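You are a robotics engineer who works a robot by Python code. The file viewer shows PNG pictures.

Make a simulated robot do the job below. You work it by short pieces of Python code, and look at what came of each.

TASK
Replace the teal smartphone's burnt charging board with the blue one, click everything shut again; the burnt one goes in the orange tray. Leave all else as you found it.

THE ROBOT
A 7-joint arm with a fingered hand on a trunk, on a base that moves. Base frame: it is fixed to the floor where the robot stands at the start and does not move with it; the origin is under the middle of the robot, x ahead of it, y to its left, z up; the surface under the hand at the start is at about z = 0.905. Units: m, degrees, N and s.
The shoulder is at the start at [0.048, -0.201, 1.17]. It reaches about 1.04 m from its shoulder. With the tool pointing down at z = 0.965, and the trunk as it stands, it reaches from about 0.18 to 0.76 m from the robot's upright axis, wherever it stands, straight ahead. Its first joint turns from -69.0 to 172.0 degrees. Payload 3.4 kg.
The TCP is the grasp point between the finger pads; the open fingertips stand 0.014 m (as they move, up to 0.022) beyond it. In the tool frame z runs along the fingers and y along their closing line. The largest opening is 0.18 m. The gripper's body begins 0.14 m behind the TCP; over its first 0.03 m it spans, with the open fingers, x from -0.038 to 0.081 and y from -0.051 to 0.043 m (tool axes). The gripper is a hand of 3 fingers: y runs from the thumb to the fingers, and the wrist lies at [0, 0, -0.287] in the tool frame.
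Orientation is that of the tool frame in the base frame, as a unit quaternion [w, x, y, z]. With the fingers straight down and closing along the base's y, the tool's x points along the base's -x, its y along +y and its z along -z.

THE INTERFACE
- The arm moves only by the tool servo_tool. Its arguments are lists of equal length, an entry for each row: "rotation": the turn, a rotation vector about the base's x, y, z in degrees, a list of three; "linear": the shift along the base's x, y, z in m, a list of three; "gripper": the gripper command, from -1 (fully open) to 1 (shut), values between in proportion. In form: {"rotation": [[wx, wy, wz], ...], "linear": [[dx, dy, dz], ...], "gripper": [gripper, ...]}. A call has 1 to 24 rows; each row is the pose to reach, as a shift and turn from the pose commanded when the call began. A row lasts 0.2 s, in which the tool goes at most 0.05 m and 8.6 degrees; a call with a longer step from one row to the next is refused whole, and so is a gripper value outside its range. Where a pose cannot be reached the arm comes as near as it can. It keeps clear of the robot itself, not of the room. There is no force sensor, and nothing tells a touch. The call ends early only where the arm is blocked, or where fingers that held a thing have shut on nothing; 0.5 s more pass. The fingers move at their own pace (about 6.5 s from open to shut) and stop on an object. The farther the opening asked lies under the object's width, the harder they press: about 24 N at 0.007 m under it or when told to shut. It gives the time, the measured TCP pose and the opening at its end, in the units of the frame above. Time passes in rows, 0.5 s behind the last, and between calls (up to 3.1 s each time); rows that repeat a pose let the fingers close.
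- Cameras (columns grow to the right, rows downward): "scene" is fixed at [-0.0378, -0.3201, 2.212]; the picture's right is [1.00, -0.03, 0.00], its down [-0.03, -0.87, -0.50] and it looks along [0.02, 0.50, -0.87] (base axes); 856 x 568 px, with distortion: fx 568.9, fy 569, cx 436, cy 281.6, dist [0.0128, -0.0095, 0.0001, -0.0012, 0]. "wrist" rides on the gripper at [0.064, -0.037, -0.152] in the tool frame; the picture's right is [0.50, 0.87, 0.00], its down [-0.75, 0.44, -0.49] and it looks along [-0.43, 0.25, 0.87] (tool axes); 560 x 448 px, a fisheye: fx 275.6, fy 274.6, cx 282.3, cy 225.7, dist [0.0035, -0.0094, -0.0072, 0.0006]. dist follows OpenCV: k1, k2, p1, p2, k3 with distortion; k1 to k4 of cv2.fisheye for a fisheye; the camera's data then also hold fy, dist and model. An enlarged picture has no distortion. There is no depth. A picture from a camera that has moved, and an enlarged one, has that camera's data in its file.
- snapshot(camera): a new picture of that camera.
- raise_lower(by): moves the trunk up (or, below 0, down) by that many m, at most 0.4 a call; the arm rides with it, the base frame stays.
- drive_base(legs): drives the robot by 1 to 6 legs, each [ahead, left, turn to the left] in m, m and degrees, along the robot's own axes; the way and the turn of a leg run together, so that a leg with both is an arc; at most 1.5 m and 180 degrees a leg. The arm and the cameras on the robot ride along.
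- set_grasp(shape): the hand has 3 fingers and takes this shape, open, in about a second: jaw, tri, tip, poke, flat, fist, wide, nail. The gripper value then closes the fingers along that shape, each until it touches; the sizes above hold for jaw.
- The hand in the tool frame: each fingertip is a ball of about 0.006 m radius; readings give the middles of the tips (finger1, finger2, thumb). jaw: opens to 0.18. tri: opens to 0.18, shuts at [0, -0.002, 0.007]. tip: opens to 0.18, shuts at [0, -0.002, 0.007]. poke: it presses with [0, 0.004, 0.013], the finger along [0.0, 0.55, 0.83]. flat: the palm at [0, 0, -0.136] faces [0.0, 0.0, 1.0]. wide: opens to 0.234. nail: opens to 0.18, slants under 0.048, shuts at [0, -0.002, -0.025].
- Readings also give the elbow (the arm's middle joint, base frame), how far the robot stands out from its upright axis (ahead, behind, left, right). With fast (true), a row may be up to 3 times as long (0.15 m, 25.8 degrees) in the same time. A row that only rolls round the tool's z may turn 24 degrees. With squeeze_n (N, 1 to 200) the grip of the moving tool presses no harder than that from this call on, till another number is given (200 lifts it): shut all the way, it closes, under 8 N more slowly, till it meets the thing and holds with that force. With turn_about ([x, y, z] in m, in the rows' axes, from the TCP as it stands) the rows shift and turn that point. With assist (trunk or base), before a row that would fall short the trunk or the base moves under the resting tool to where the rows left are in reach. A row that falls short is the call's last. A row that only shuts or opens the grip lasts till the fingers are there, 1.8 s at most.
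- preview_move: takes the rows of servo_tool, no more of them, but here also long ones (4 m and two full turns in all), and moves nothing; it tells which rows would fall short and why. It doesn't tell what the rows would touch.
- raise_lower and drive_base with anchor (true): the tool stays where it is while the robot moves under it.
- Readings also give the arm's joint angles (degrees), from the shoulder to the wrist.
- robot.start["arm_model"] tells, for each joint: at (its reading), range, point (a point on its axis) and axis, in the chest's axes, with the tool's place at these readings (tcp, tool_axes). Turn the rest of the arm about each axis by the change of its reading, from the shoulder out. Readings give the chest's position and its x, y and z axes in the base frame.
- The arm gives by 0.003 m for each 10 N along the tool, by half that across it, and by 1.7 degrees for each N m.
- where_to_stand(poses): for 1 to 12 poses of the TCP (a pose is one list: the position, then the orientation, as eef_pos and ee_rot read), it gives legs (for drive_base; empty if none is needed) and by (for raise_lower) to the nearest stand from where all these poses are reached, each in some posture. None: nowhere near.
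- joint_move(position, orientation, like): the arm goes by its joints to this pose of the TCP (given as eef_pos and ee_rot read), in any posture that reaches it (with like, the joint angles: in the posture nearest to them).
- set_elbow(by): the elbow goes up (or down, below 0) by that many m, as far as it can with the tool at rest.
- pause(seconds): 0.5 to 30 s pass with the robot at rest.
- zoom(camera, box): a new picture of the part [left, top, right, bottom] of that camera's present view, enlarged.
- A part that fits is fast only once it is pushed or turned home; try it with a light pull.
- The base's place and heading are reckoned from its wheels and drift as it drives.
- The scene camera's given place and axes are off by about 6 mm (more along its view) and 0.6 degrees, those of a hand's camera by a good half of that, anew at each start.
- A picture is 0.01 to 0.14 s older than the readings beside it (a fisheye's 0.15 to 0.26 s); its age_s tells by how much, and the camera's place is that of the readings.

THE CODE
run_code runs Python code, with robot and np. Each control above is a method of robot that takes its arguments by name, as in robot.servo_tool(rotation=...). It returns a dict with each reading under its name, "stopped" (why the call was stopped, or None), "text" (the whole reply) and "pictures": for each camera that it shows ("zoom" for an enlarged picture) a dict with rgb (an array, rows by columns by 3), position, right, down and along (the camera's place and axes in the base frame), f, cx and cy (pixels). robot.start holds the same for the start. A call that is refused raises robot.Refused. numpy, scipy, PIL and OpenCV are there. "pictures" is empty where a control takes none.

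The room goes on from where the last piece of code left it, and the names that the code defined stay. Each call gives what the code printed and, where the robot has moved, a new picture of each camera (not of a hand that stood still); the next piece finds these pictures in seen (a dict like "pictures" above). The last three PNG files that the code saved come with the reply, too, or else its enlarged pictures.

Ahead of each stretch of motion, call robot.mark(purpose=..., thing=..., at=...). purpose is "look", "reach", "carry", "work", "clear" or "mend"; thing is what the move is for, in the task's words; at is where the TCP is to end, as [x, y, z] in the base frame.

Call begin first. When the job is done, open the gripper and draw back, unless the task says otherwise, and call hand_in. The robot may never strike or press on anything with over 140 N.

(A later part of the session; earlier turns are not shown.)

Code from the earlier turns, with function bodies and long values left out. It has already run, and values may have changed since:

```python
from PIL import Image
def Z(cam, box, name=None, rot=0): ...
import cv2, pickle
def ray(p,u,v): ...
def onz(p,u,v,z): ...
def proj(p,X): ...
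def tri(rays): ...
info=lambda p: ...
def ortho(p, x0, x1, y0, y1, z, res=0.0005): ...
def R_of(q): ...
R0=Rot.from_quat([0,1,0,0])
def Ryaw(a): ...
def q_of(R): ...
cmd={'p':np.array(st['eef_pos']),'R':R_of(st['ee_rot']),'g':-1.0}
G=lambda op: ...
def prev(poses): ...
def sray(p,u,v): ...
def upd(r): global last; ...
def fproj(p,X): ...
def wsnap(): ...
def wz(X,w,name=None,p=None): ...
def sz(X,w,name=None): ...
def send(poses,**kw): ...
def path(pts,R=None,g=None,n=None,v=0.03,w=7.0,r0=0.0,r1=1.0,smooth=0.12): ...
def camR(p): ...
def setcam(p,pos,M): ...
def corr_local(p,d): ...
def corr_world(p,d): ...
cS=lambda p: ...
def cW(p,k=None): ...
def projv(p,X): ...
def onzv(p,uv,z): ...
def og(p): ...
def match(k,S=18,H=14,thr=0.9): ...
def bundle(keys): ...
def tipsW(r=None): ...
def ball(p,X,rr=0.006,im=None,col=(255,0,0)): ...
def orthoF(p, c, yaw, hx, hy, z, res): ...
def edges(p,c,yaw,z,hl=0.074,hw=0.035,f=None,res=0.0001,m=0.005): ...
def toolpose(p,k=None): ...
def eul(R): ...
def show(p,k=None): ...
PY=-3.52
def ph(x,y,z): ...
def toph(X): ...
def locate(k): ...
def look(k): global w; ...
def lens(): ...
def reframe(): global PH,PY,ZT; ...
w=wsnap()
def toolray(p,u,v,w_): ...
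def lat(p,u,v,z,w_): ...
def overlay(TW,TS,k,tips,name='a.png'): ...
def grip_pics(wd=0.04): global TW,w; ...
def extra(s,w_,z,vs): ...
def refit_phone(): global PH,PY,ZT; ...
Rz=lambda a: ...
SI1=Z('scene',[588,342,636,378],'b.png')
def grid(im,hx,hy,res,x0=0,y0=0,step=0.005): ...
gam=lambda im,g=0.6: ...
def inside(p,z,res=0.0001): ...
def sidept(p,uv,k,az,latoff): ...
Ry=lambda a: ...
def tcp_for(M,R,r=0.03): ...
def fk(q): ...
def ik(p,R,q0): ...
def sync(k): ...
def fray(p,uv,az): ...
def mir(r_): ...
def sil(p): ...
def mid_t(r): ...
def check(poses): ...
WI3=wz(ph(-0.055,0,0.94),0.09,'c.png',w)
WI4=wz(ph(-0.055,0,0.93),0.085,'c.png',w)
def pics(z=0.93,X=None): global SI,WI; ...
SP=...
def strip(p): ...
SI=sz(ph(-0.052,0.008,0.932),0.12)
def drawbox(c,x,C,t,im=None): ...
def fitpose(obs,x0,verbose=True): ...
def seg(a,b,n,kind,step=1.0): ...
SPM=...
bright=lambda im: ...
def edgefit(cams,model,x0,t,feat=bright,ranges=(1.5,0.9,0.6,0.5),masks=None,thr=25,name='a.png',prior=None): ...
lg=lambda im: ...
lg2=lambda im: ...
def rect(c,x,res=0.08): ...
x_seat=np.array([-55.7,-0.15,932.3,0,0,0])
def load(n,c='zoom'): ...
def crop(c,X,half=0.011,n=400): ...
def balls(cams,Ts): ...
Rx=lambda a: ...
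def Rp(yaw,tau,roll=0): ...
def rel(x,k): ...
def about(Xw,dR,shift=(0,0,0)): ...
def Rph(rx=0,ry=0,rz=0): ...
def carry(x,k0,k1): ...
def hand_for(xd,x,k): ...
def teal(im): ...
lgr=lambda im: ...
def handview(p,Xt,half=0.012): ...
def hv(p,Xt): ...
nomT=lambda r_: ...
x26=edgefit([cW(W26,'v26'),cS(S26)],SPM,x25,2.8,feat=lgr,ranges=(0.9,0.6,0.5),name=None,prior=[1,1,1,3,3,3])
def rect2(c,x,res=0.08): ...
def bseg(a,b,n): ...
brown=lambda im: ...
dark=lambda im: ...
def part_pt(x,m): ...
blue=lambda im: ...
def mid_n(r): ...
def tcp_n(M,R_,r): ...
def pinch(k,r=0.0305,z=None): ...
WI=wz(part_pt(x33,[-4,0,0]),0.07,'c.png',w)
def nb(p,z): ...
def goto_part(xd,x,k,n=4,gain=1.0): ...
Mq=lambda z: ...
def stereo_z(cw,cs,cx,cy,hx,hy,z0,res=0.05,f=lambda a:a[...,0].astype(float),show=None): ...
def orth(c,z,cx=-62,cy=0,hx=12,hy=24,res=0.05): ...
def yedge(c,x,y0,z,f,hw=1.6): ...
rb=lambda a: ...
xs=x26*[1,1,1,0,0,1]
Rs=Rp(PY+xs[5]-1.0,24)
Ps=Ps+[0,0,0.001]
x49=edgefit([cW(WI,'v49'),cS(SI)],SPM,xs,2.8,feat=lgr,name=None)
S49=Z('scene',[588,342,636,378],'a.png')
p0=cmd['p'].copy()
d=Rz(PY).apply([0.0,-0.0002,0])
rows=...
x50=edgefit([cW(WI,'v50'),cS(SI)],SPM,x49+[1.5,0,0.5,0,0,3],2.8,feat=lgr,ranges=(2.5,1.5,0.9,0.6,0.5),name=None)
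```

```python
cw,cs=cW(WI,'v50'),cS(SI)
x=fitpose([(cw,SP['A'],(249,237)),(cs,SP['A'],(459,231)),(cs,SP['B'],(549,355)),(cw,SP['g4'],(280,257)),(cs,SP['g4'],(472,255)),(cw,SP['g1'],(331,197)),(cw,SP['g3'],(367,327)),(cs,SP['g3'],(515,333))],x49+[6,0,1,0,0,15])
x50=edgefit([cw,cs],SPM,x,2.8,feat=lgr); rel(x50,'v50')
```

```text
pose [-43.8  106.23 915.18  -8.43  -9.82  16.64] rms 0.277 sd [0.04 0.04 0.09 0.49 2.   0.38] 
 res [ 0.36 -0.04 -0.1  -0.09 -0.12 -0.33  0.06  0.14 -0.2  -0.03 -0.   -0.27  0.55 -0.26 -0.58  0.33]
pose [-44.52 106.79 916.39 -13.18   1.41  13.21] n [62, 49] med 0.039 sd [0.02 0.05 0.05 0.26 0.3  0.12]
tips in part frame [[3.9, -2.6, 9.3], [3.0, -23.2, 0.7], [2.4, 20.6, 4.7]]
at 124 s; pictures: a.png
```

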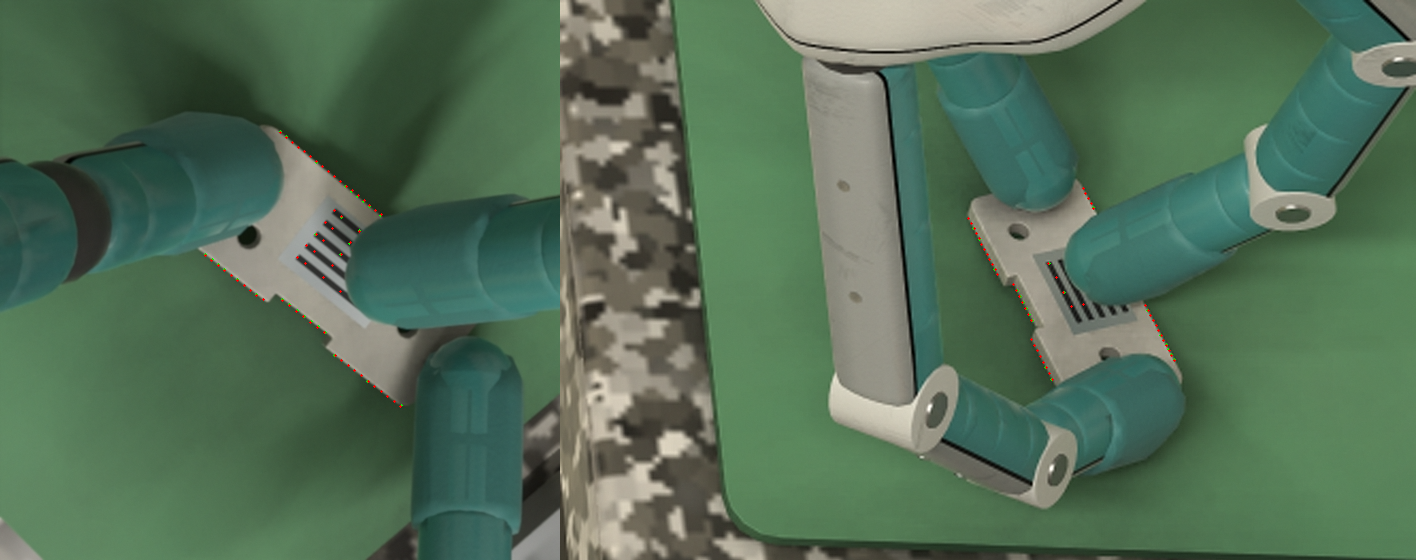

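```python
robot.mark(purpose='carry',thing='speaker plate',at=tcp_for(ph(-0.0535,0,0.938),Rs,0.025).tolist())
p0=cmd['p'].copy()
send([(p0+[0,0,dz],cmd['R'],cmd['g']) for dz in (0.002,0.006,0.012,0.019,0.026)])
P,R=look('v51'); xp=carry(x50,'v50','v51'); print(xp)
pics(X=part_pt(xp,[2,0,0]))
```

```text
t 125.6 pos [0.4223, 0.3098, 0.9521] rot [  31.7   -10.41 -153.21] op 0.0322 stopped None
  tips [[0.0103, 0.0059, 0.0046], [-0.0145, 0.0167, 0.0067], [0.0001, -0.0249, 0.0066]] q [112.1, 5.6, -94.0, 111.3, -97.5, 90.8, -8.2]
  cmd [0.4214 0.3111 0.9522] err mm [ 0.86 -1.29 -0.12]
v51 n 198 true tool [0.4218 0.3097 0.9505] [  -2.81  -23.8  -156.91] in phone [-38.8141 105.939  950.5061] vs cmd mm [ 0.41 -1.37 -1.72] [-0.05  0.05 -0.12]
[-43.8863 106.3708 939.9648 -13.3342   1.379   13.2377]
at 126 s; pictures: scene, wrist, a.png, b.png, c.png
```

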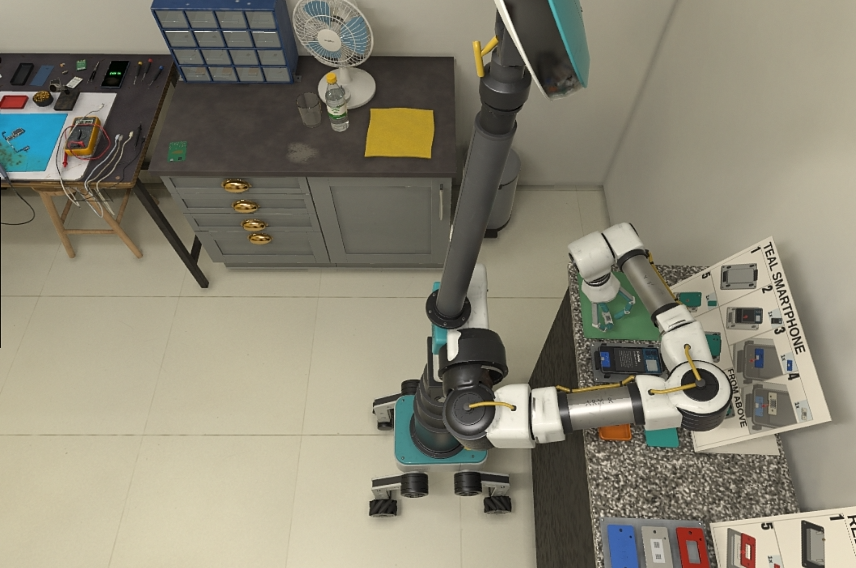

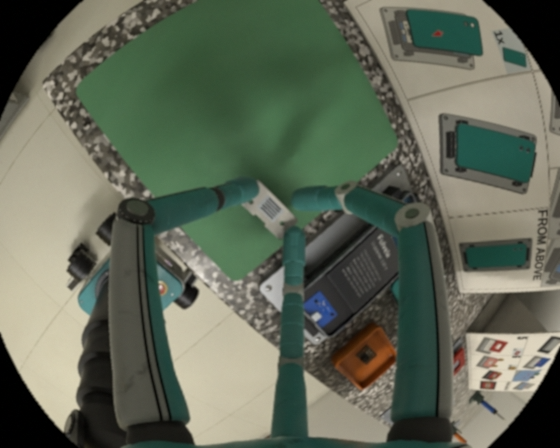

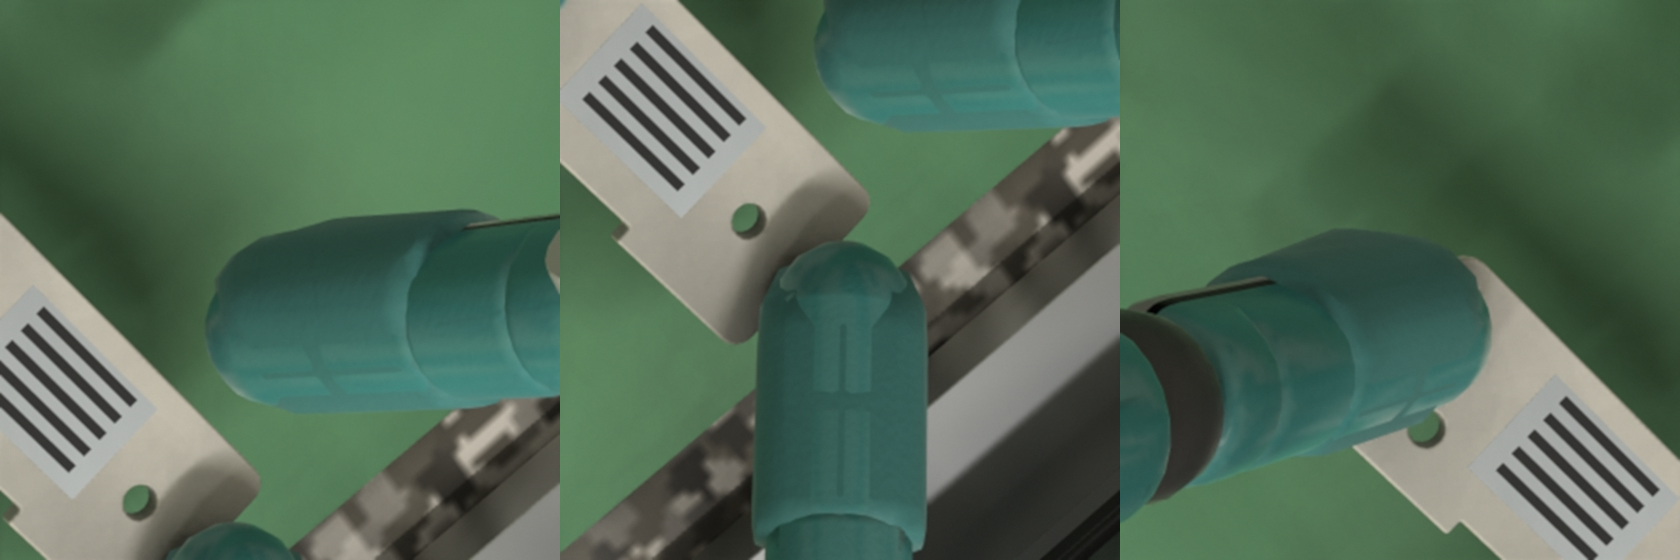

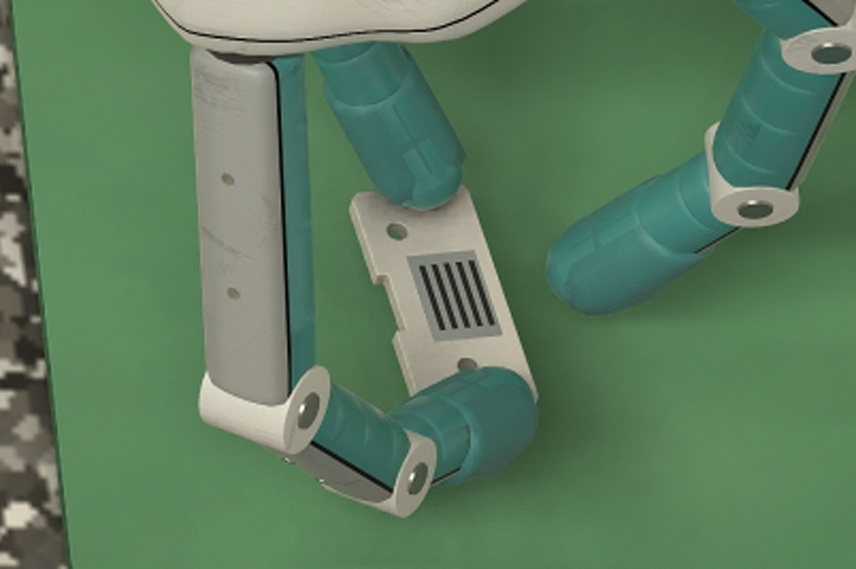

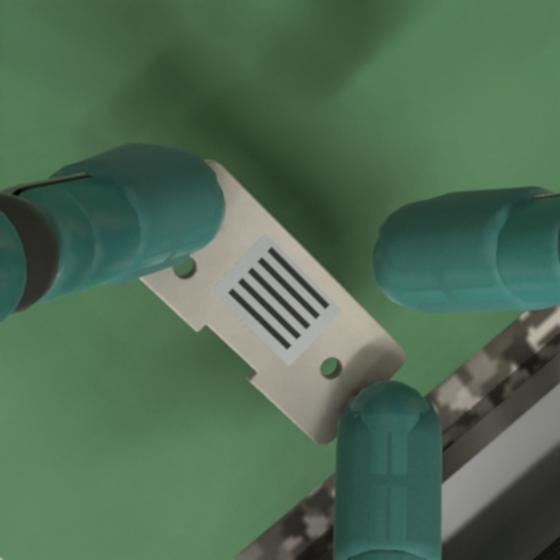

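```python
cw,cs=cW(WI,'v51'),cS(SI)
x=fitpose([(cw,SP['A'],(184,266)),(cw,SP['B'],(331,367)),(cs,SP['A'],(397,231)),(cw,SP['g4'],(212,292)),(cs,SP['g4'],(407,258)),(cw,SP['g1'],(268,234)),(cw,SP['g2'],(340,311)),(cw,SP['g3'],(289,365)),(cs,SP['g3'],(435,341)),(cs,SP['g2'],(502,334)),(cs,SP['g1'],(474,250))],xp)
x51=edgefit([cw,cs],SPM,x,2.8,feat=lgr); rel(x51,'v51')
Ph,Rh=hand_for(np.array([-55.7,-0.15,941,-3,0,0]),x51,'v51'); print(Ph,(Rz(-PY)*Rh*R0.inv()*Rz(-210)).as_euler('ZXY',degrees=True))
check([(Ph,Rh)])
```

```text
pose [-45.71 106.92 936.47  -5.11  -1.78   8.08] rms 0.208 sd [0.03 0.03 0.08 0.45 0.76 0.18] 
 res [ 0.29 -0.03  0.24  0.18 -0.05 -0.07 -0.11 -0.28 -0.3  -0.22 -0.22 -0.2   0.46 -0.14  0.13  0.09 -0.33  0.21 -0.07  0.16 -0.11 -0.1 ]
pose [-45.87 107.05 937.    -5.55   0.72   8.12] n [93, 92] med 0.056 sd [0.02 0.06 0.06 0.33 0.31 0.12]
tips in part frame [[19.1, -5.8, 13.9], [1.5, -23.6, 3.4], [2.5, 20.4, 4.5]]
[0.4051 0.2017 0.9545] [-11.0206   2.6231 -24.1678]
every row is in reach
fingertips at the last pose, as now bent (base frame): [[0.418, 0.196, 0.955], [0.399, 0.179, 0.945], [0.403, 0.223, 0.944]]
[0.405 0.202 0.954] [113.  22. -95. 127. -98.  91.  -0.] [ 0.398 -0.113  1.287] [0.288 0.219 1.216]
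at 126 s; pictures: scene, wrist, a.png
```

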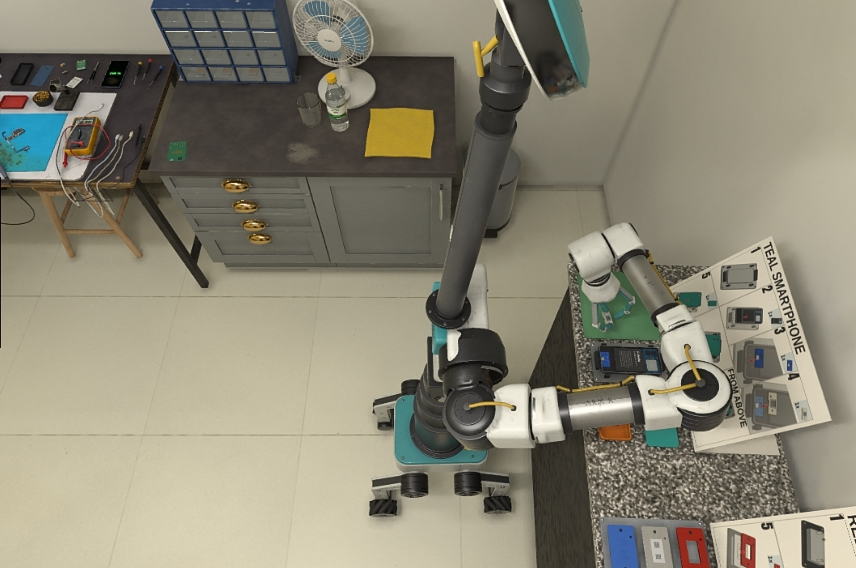

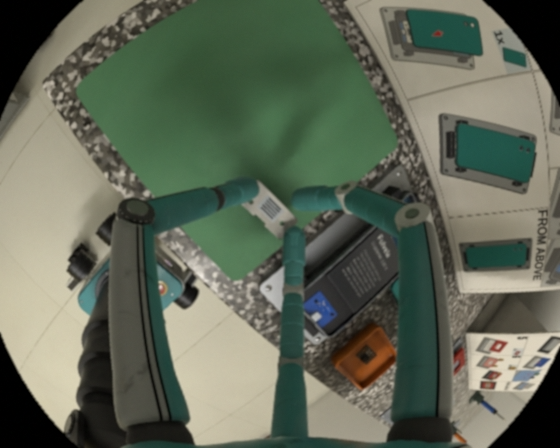

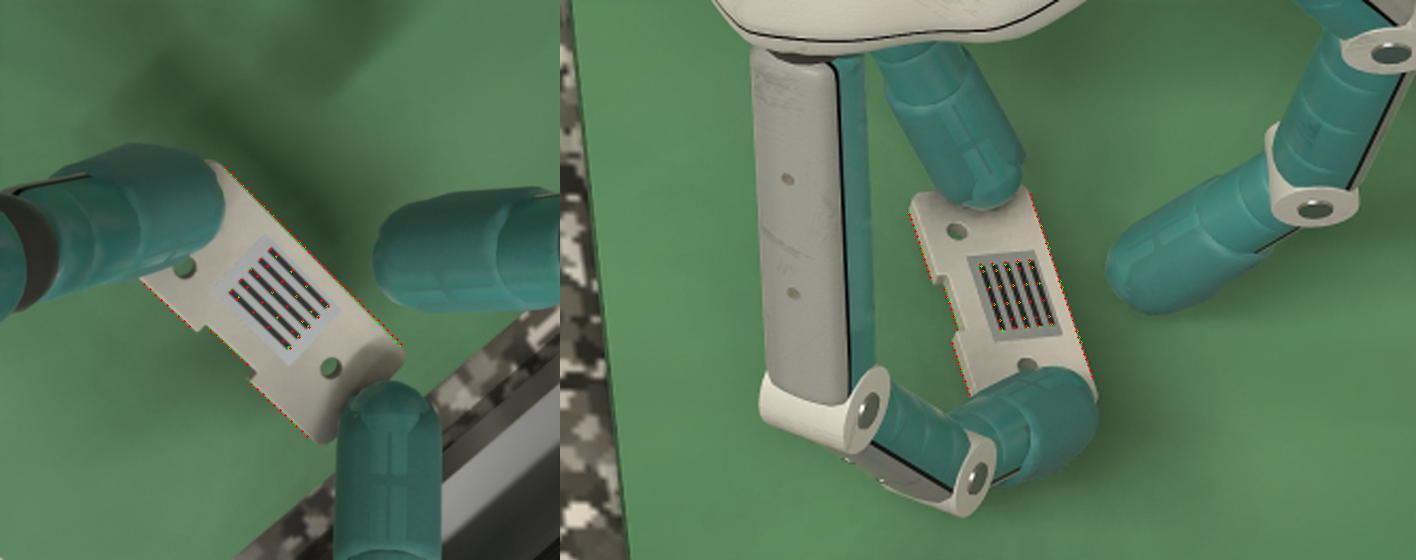

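```python
Ph,Rh=hand_for(np.array([-55.7,-0.15,940,-1.5,0,0]),x51,'v51'); Ph=Ph+[-0.0003,0.0005,0]
p0=cmd['p'].copy()
robot.mark(purpose='carry',thing='speaker plate',at=Ph.tolist())
send(path([p0+[0,-0.008,0.016],Ph+[0,0.006,0.013],Ph],Rh,n=12,r1=0.8,smooth=0.1))
P,R=look('v52'); xp=carry(x51,'v51','v52'); print(xp)
pics(X=part_pt(xp,[2,0,0]))
x52=edgefit([cW(WI,'v52'),cS(SI)],SPM,xp,2.8,feat=lg2,ranges=(2,1.5,0.9,0.6,0.5)); rel(x52,'v52')
```

```text
t 128.6 pos [0.404, 0.1999, 0.9536] rot [  33.87   -8.01 -161.83] op 0.0322 stopped None
  tips [[0.0103, 0.0059, 0.0046], [-0.0145, 0.0167, 0.0067], [0.0001, -0.0249, 0.0066]] q [112.3, 22.1, -93.5, 127.5, -98.1, 91.7, 0.3]
  cmd [0.4048 0.2019 0.9534] err mm [-0.82 -1.99  0.19]
v52 n 183 true tool [0.4048 0.2009 0.9538] [  -2.78  -23.75 -165.78] in phone [-49.3811  -3.672  953.8079] vs cmd mm [-0.07 -0.95  0.4 ] [-0.4   0.35  0.05]
[-56.1167  -0.7342 940.4167  -1.9487   0.3271   0.0316]
pose [-56.08  -1.04 938.97  -2.1    0.44  -0.12] n [94, 95] med 0.047 sd [0.02 0.03 0.05 0.33 0.39 0.09]
tips in part frame [[19.1, -5.6, 15.3], [1.5, -23.4, 4.8], [2.4, 20.7, 6.0]]
at 129 s; pictures: scene, wrist, b.png, c.png, a.png
```

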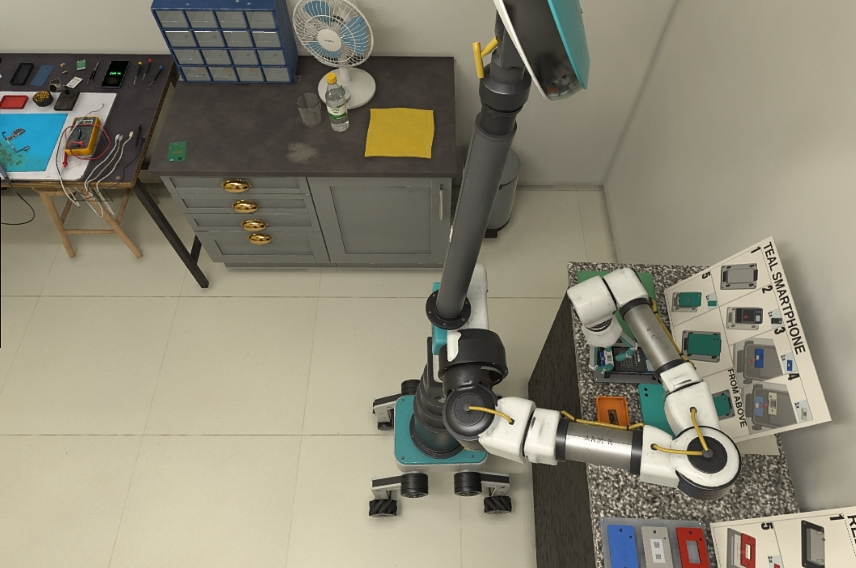

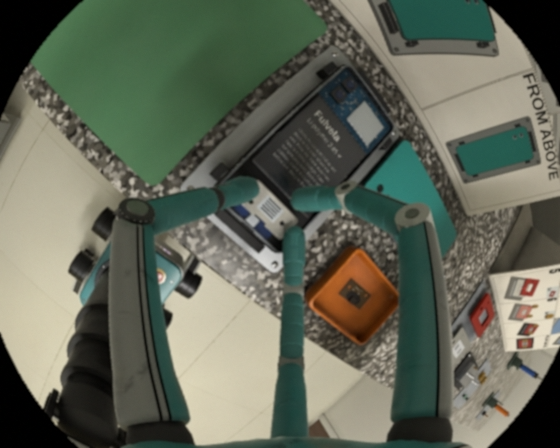

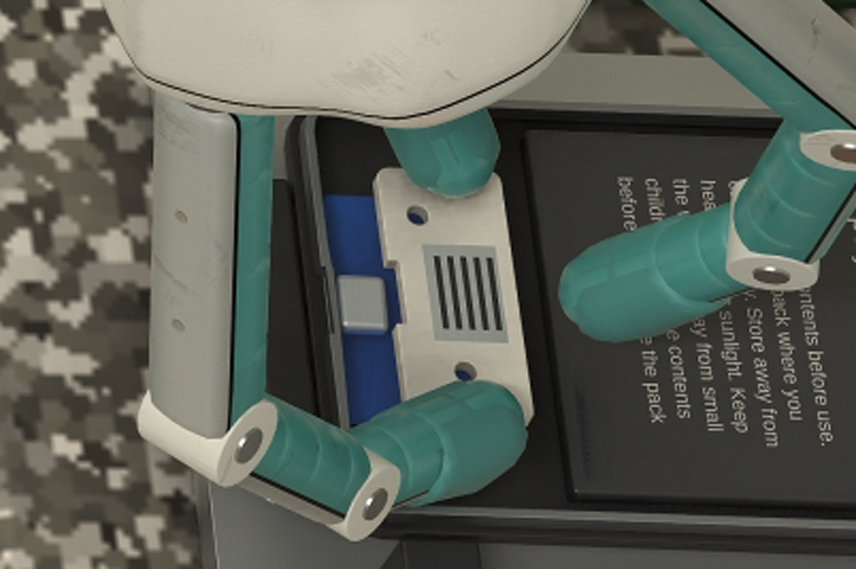

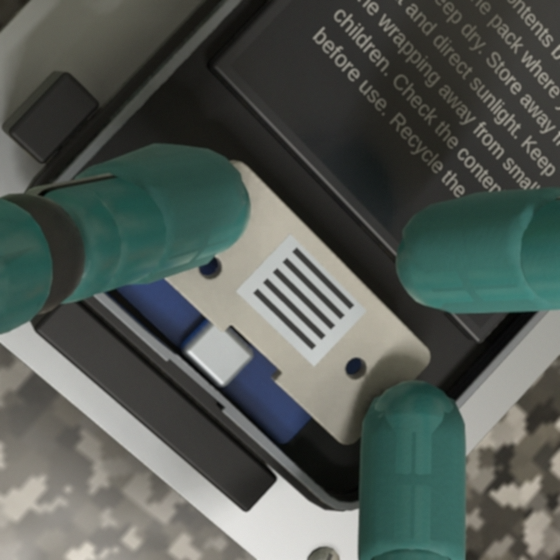

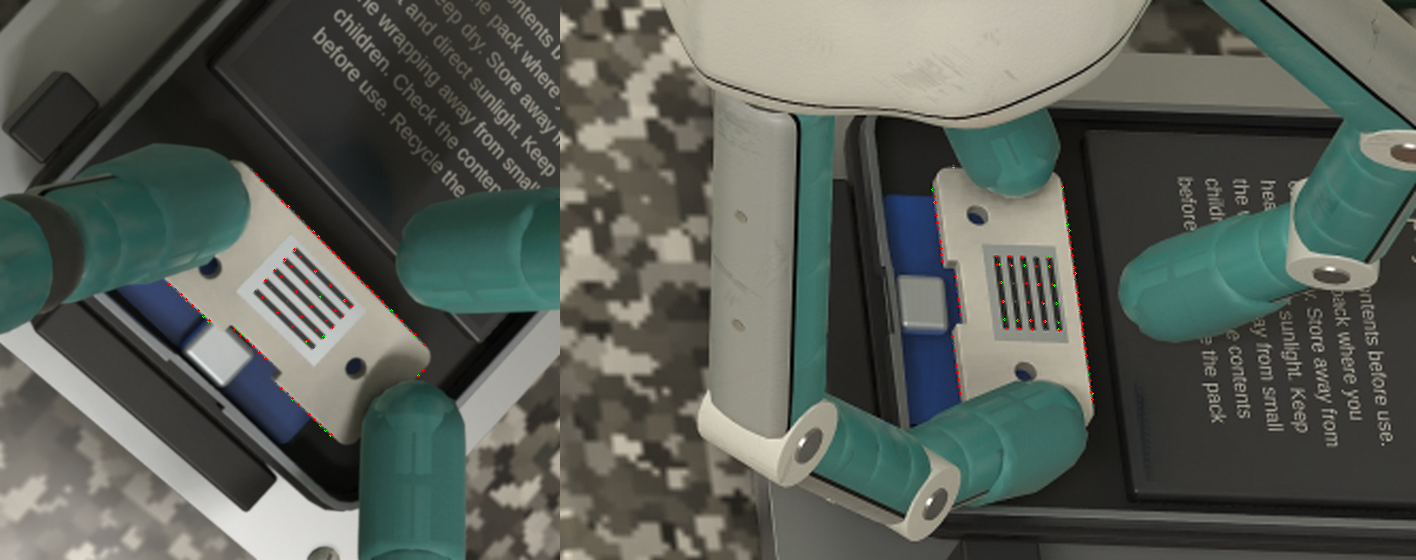

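```python
Pn,Rn=goto_part([-55.55,0.0,935.3,-0.8,0,0],x52,'v52'); print((Pn-cmd['p'])*1000)
send(path([Pn+[0,0,0.0012],Pn],Rn,n=4,r1=0.7))
P,R=look('v53'); xp=carry(x52,'v52','v53'); print(xp)
pics(X=part_pt(xp,[2,0,0]))
x53=edgefit([cW(WI,'v53'),cS(SI)],SPM,xp,2.8,feat=lg2,name=None); rel(x53,'v53')
```

```text
[ 0.4646  0.6879 -3.6837]
t 129.5 pos [0.4058, 0.2014, 0.95] rot [  34.76   -6.02 -162.08] op 0.0324 stopped None
  tips [[0.0103, 0.0059, 0.0046], [-0.0145, 0.0167, 0.0067], [0.0001, -0.0249, 0.0066]] q [111.7, 23.1, -93.4, 128.6, -99.6, 90.7, 1.1]
  cmd [0.4053 0.2026 0.9497] err mm [ 0.52 -1.18  0.28]
v53 n 183 true tool [0.4057 0.2016 0.9505] [  -1.33  -24.39 -165.82] in phone [-48.488   -2.9234 950.541 ] vs cmd mm [ 0.41 -0.95  0.82] [-0.27  0.23 -0.1 ]
[-55.0437   0.1031 935.7147  -0.5918  -0.1122  -0.1317]
pose [-55.01  -0.04 935.65  -0.55   0.01  -0.13] n [95, 97] med 0.045 sd [0.02 0.03 0.06 0.35 0.4  0.09]
tips in part frame [[19.0, -5.4, 15.4], [1.5, -23.2, 4.9], [2.3, 20.8, 6.0]]
at 130 s; pictures: scene, wrist, a.png, b.png, c.png
```

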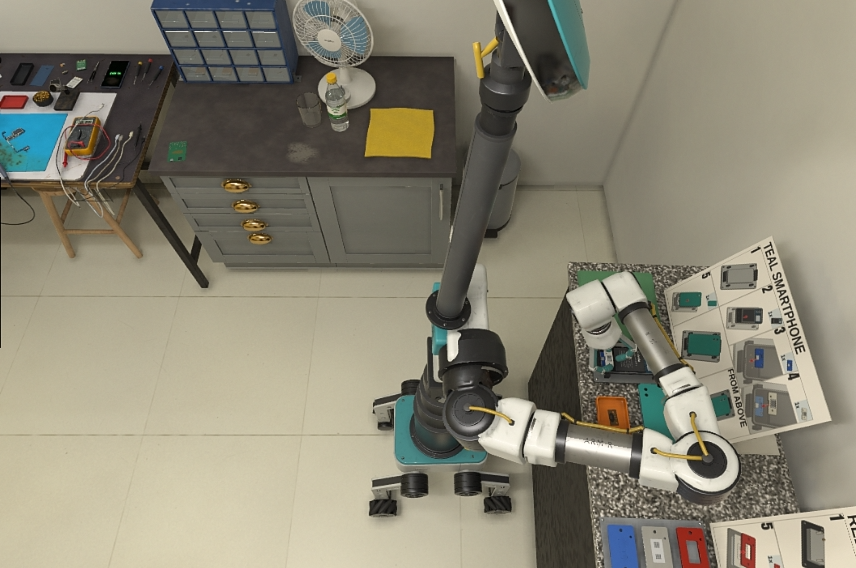

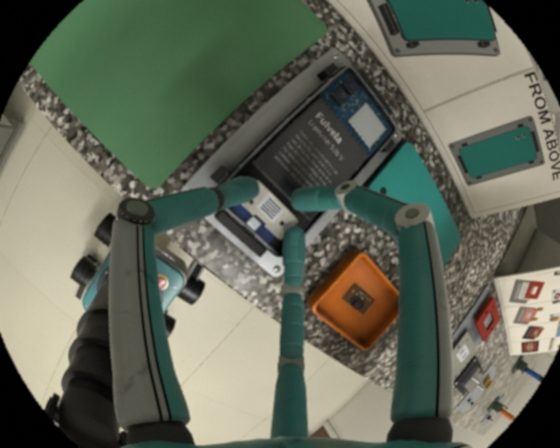

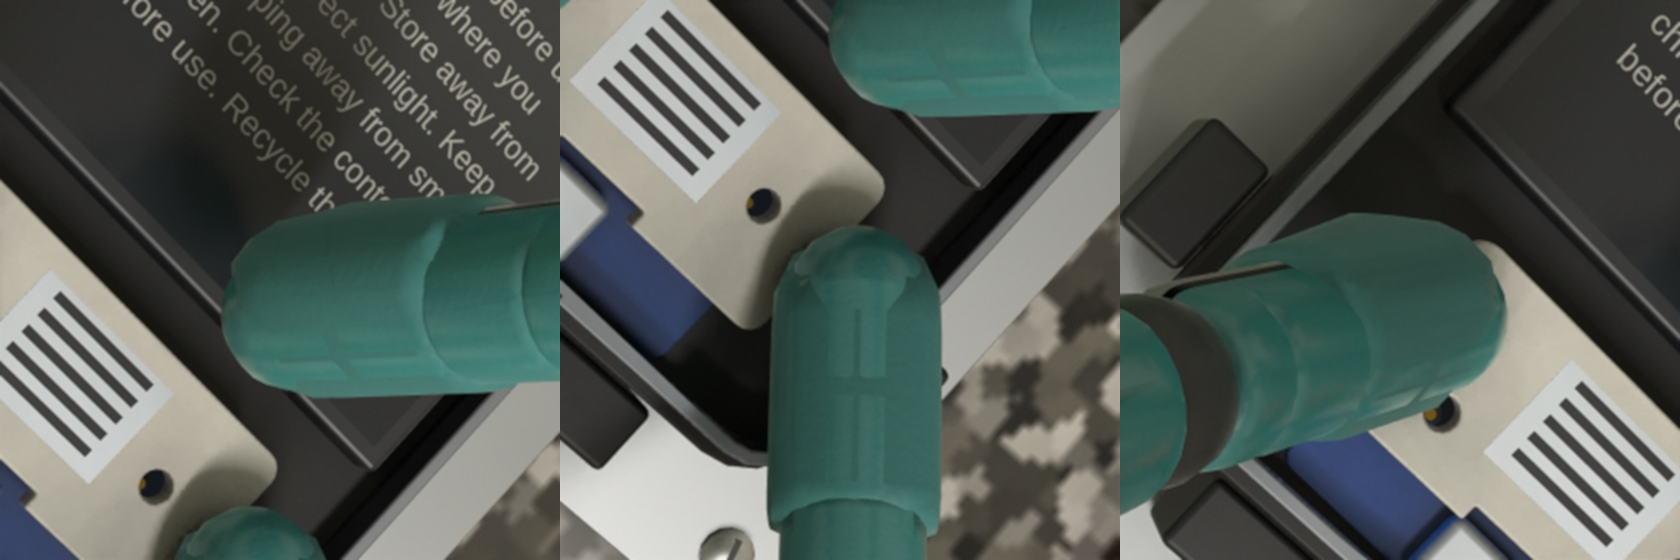

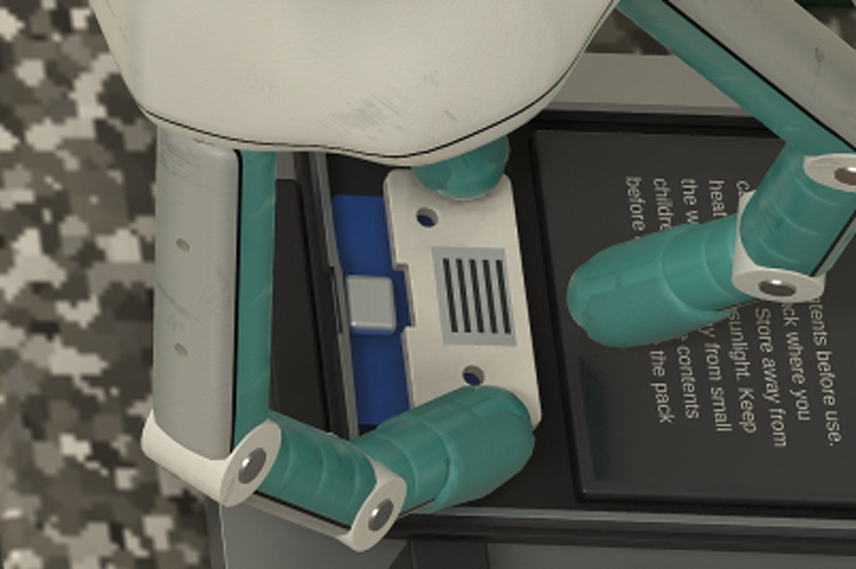

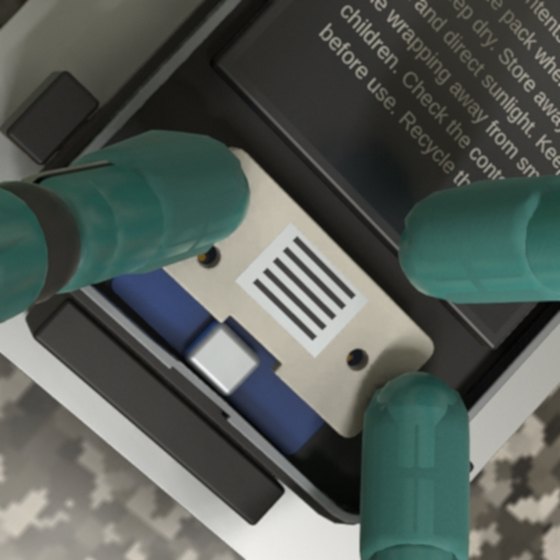

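```python
p0=cmd['p'].copy(); D=lambda *a: Rz(PY).apply(np.array(a)/1000)
send([(p0+D(*d),cmd['R'],cmd['g']) for d in ((-0.55,-0.1,-0.4),(-0.65,-0.1,-1.4),(-0.65,-0.1,-2.6),(-0.65,-0.1,-3.6),(-0.65,-0.1,-4.2))])
P,R=look('v54'); xp=carry(x53,'v53','v54'); print(xp)
pics(X=part_pt(xp,[2,0,0]))
x54=edgefit([cW(WI,'v54'),cS(SI)],SPM,xp,2.8,feat=lg2,name=None); rel(x54,'v54')
```

```text
t 131.1 pos [0.4055, 0.2011, 0.9463] rot [  34.94   -6.02 -162.16] op 0.0317 stopped None
  tips [[0.0072, 0.0041, 0.0048], [-0.015, 0.0167, 0.0067], [0.0001, -0.0238, 0.0072]] q [111.4, 23.0, -93.7, 128.8, -100.1, 90.6, 1.5]
  cmd [0.4046 0.2025 0.9455] err mm [ 0.87 -1.42  0.78]
v54 n 181 true tool [0.405  0.2018 0.9467] [  -1.08  -24.43 -165.88] in phone [-49.2066  -2.8347 946.6779] vs cmd mm [ 0.35 -0.76  1.16] [-0.02  0.19 -0.16]
[-55.7207   0.1291 931.8009  -0.2785  -0.0113  -0.1836]
pose [-55.35  -0.06 933.79  -0.1   10.7   -0.15] n [90, 85] med 0.055 sd [0.02 0.06 0.08 0.39 0.27 0.16]
tips in part frame [[13.1, -4.4, 14.5], [0.1, -23.2, 2.9], [1.8, 20.0, 4.0]]
at 131 s; pictures: scene, wrist, a.png, b.png, c.png
```

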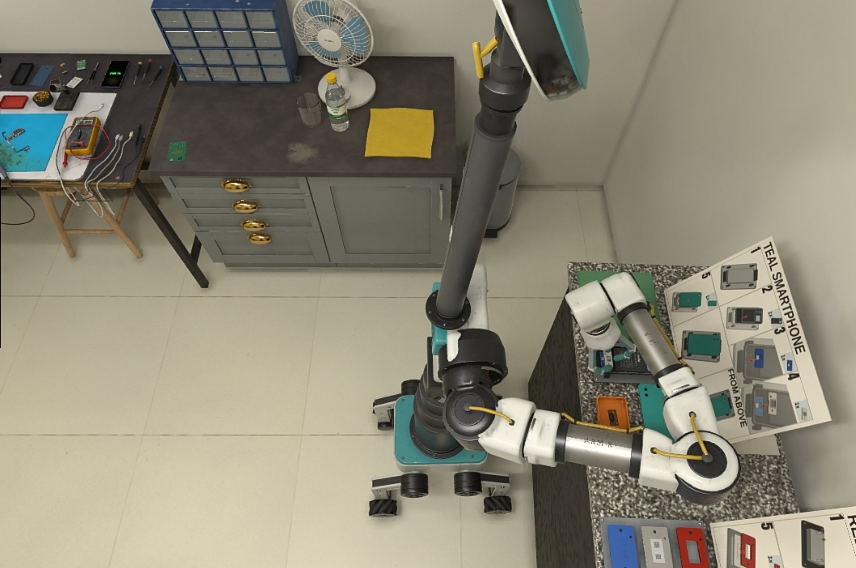

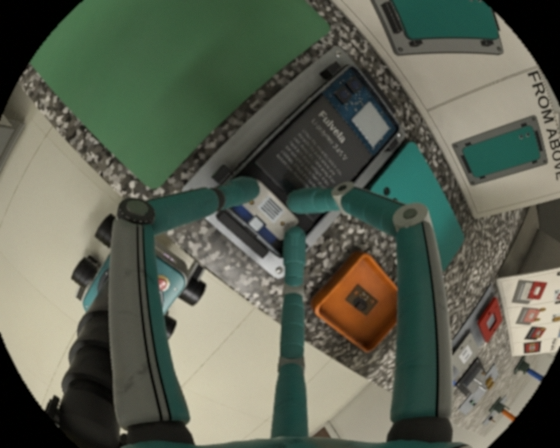

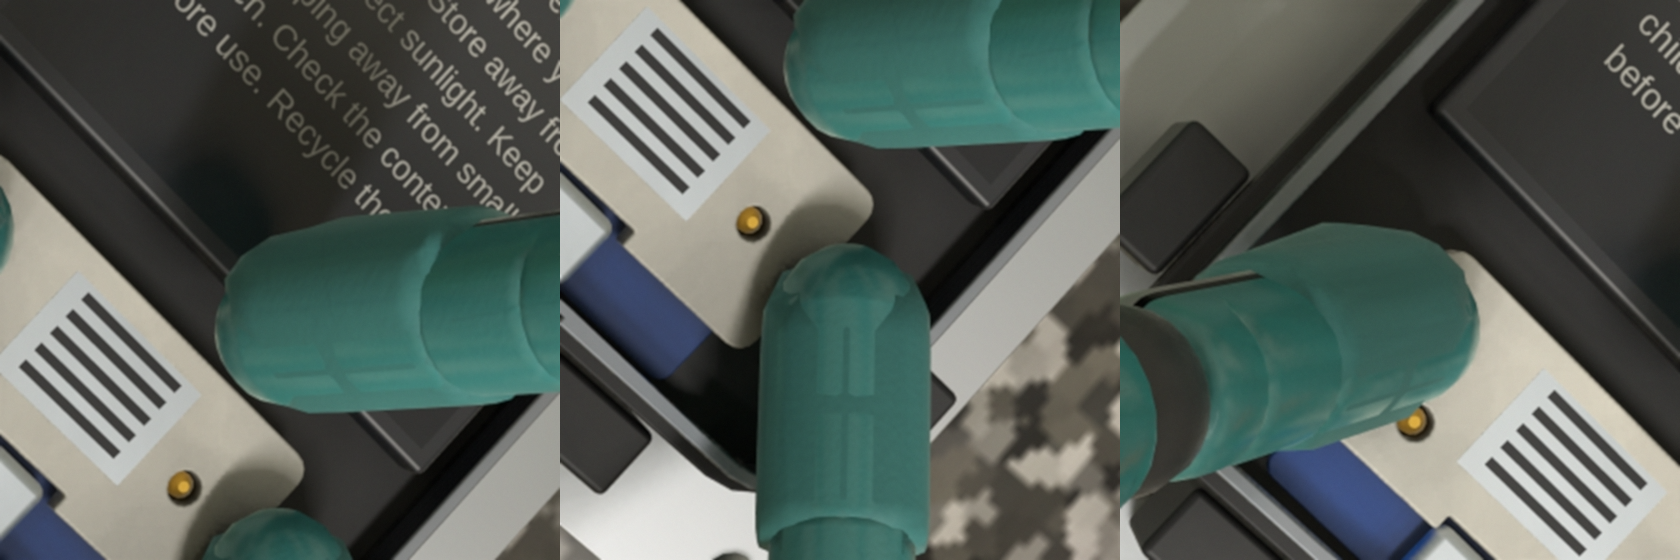

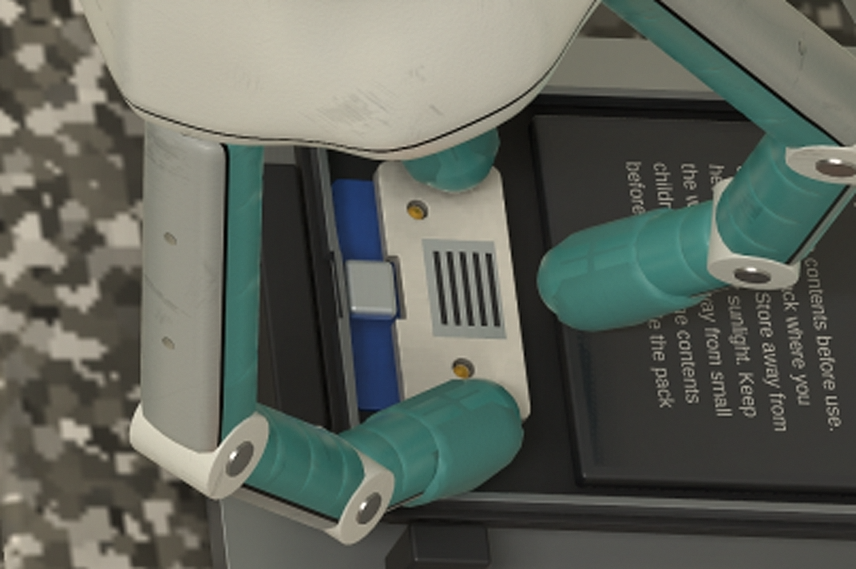

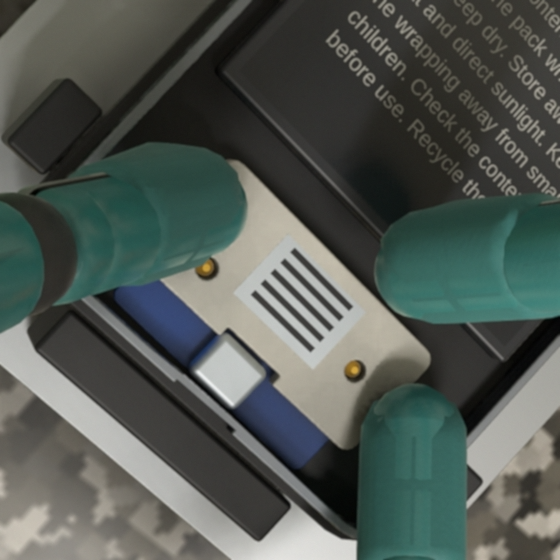

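```python
Wp=wz(ph(-0.062,0,0.932),0.025,None,w); Sp=sz(ph(-0.062,0,0.932),0.05)
cw,cs=cW(Wp,'v54'),cS(Sp)
print(toph(cw['position'])*1000-[-62,0,932])
def draw(c,segs,im=None):
    im=gam(c['rgb'],0.7).copy() if im is None else im
    for pts,col in segs: cv2.polylines(im,[np.round(projv(c,np.array(pts))*16).astype(np.int32)],False,col,1,cv2.LINE_AA,4)
    return im
nt=lambda x,z:[part_pt(x,m+[z]) for m in ([-7.5,9],[-7.5,4.95],[-5.9,4.95],[-5.9,-5.15],[-7.5,-5.15],[-7.5,-9])]
segs=[(nt(x54,0),(255,0,0)),(nt(x54,-2.8),(255,255,0))]
Image.fromarray(np.hstack([draw(cw,segs)[:560],draw(cs,segs)[:560]])).save('a.png')
Image.fromarray(np.vstack([np.hstack([orth(cw,930.5,-64,0,7,10,0.025),orth(cW(WI4,'v15'),930.5,-64,0,7,10,0.025)]),np.hstack([orth(cs,931.5,-64,0,7,10,0.025),orth(cS(SI1),931.5,-64,0,7,10,0.025)])])).save('b.png')
```

```text
[ -4.8316  54.0039 174.6961]
at 131 s; pictures: a.png, b.png
```

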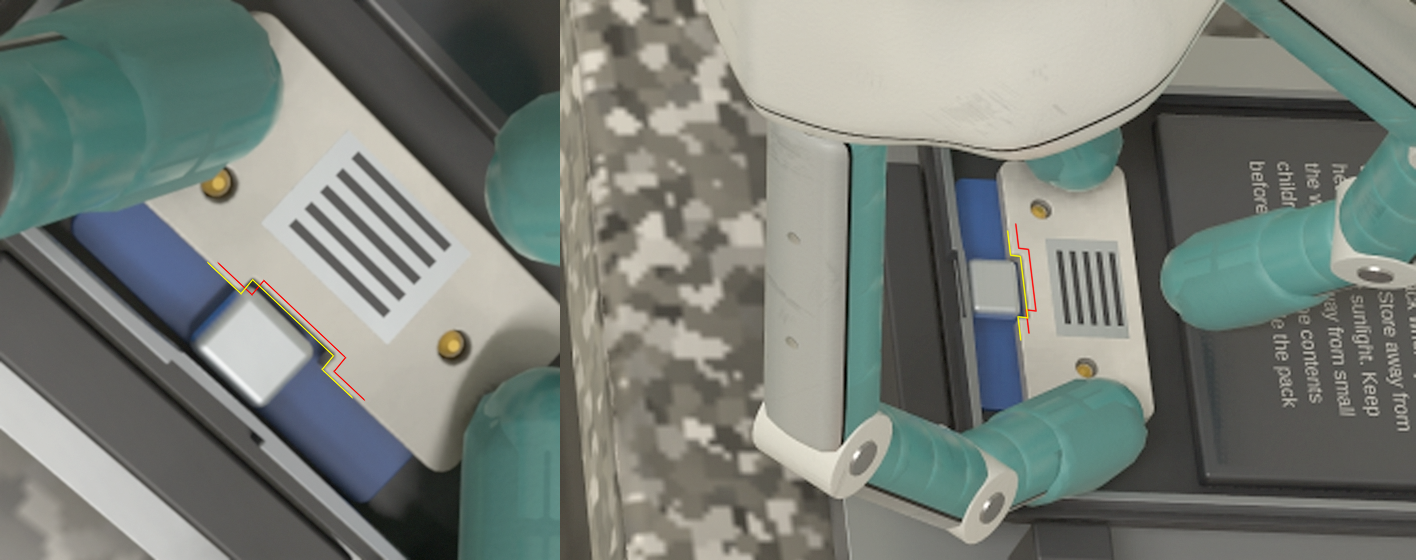

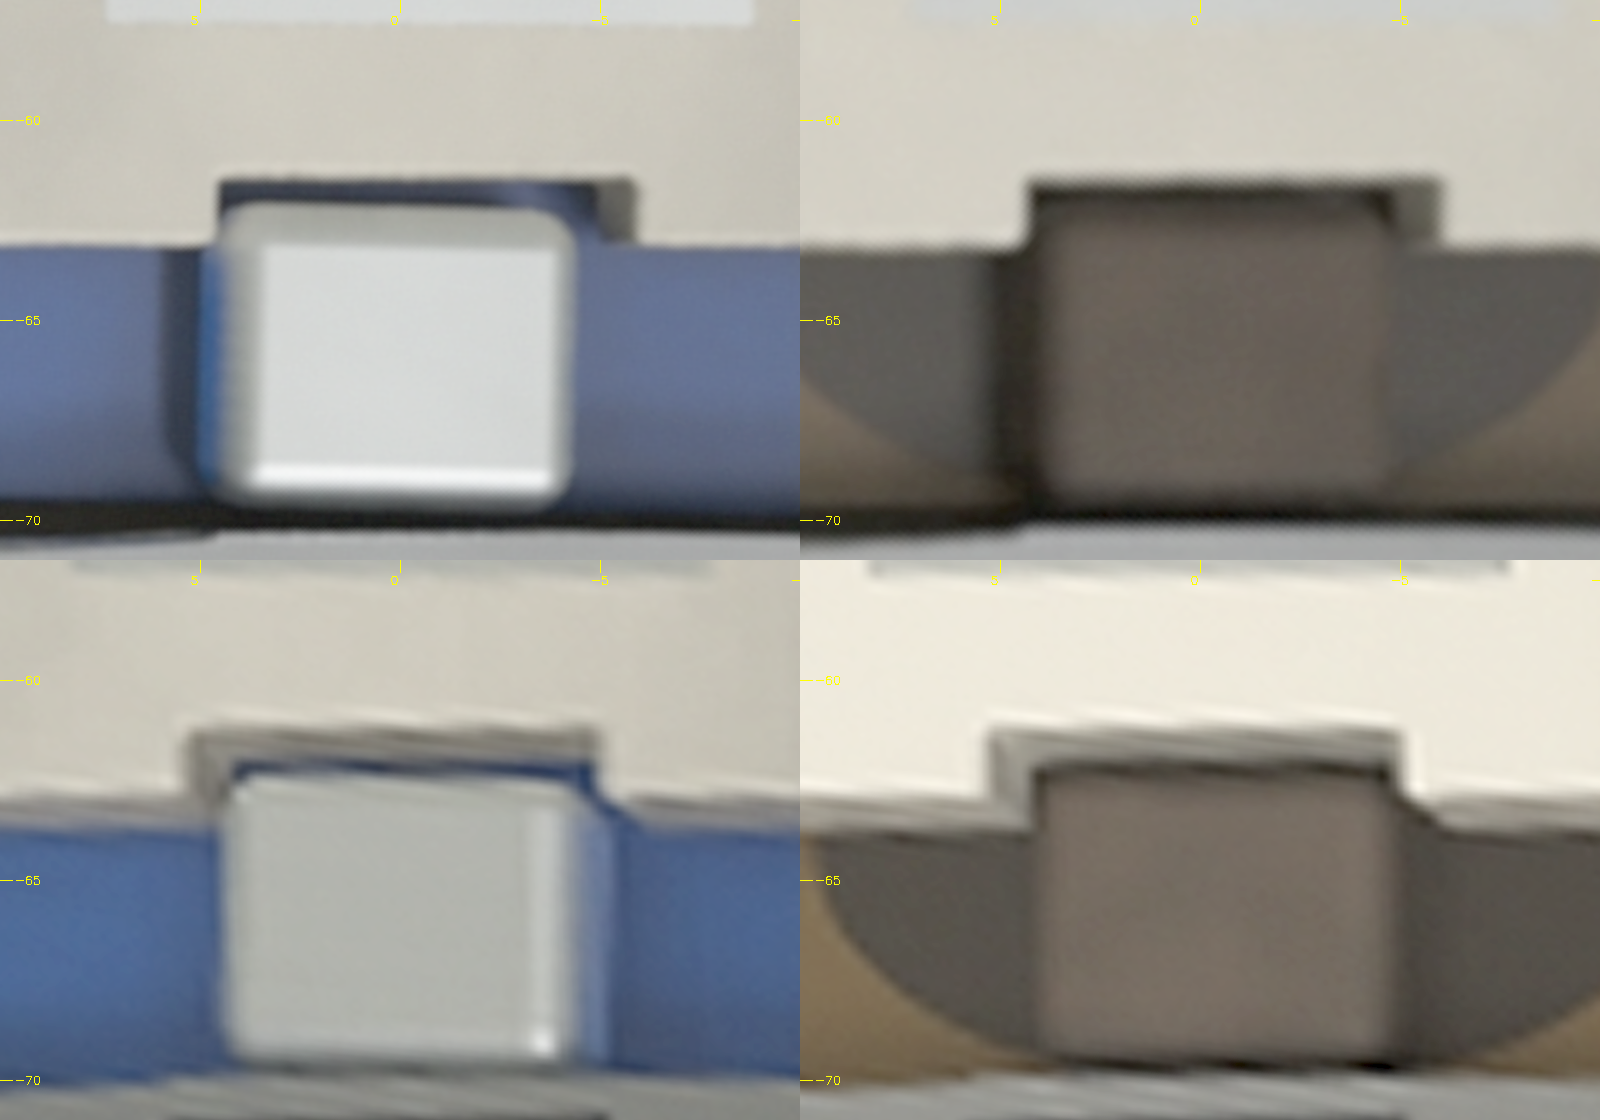

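```python
x54=edgefit([cW(WI,'v54'),cS(SI)],SPM,np.array(x_seat)+[0,0,0.3,0,0,0],2.8,feat=lg2,ranges=(0.9,0.6,0.5)); print(rel(x54,'v54'))
xr=edgefit([cW(WI4,'v15'),cS(SI1)],SPM,np.array(x_seat)+[0,0,0.3,0,0,0],2.8,feat=lg2,ranges=(0.9,0.6,0.5),name=None)
xr=edgefit([cW(WI3,'v14'),cS(SI1)],SPM,np.array(x_seat)+[0,0,0.3,0,0,0],2.8,feat=lg2,ranges=(0.9,0.6,0.5),name=None)
print('now',stereo_z(cW(WI,'v54'),cS(SI),-52.2,0,6.5,9,932.5),'\nref',stereo_z(cW(WI4,'v15'),cS(SI1),-52.2,0,6.5,9,932.5),stereo_z(cW(WI3,'v14'),cS(SI1),-52.2,0,6.5,9,932.5))
```

```text
pose [-55.63  -0.11 932.46   0.1    1.46  -0.08] n [90, 90] med 0.044 sd [0.02 0.03 0.06 0.32 0.41 0.09]
tips in part frame [[15.5, -4.4, 13.6], [0.8, -23.1, 4.2], [2.7, 20.0, 4.9]]
[[-39.8361  -4.5171 945.6515]
 [-54.7602 -23.2513 936.6231]
 [-52.7931  19.9244 937.3264]]
pose [-55.63  -0.14 932.47  -0.02   1.44   0.01] n [100, 122] med 0.048 sd [0.02 0.02 0.05 0.17 0.35 0.07]
pose [-55.64  -0.13 932.46   0.03   1.25   0.05] n [101, 122] med 0.044 sd [0.02 0.02 0.05 0.16 0.35 0.07]
now (np.float64(932.5), 'resid', array([ 0.03, -0.01]), 'ncc', np.float32(0.95)) 
ref (np.float64(932.54), 'resid', array([ 0.06, -0.01]), 'ncc', np.float32(0.96)) (np.float64(932.52), 'resid', array([ 0.05, -0.01]), 'ncc', np.float32(0.95))
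at 131 s; pictures: a.png
```

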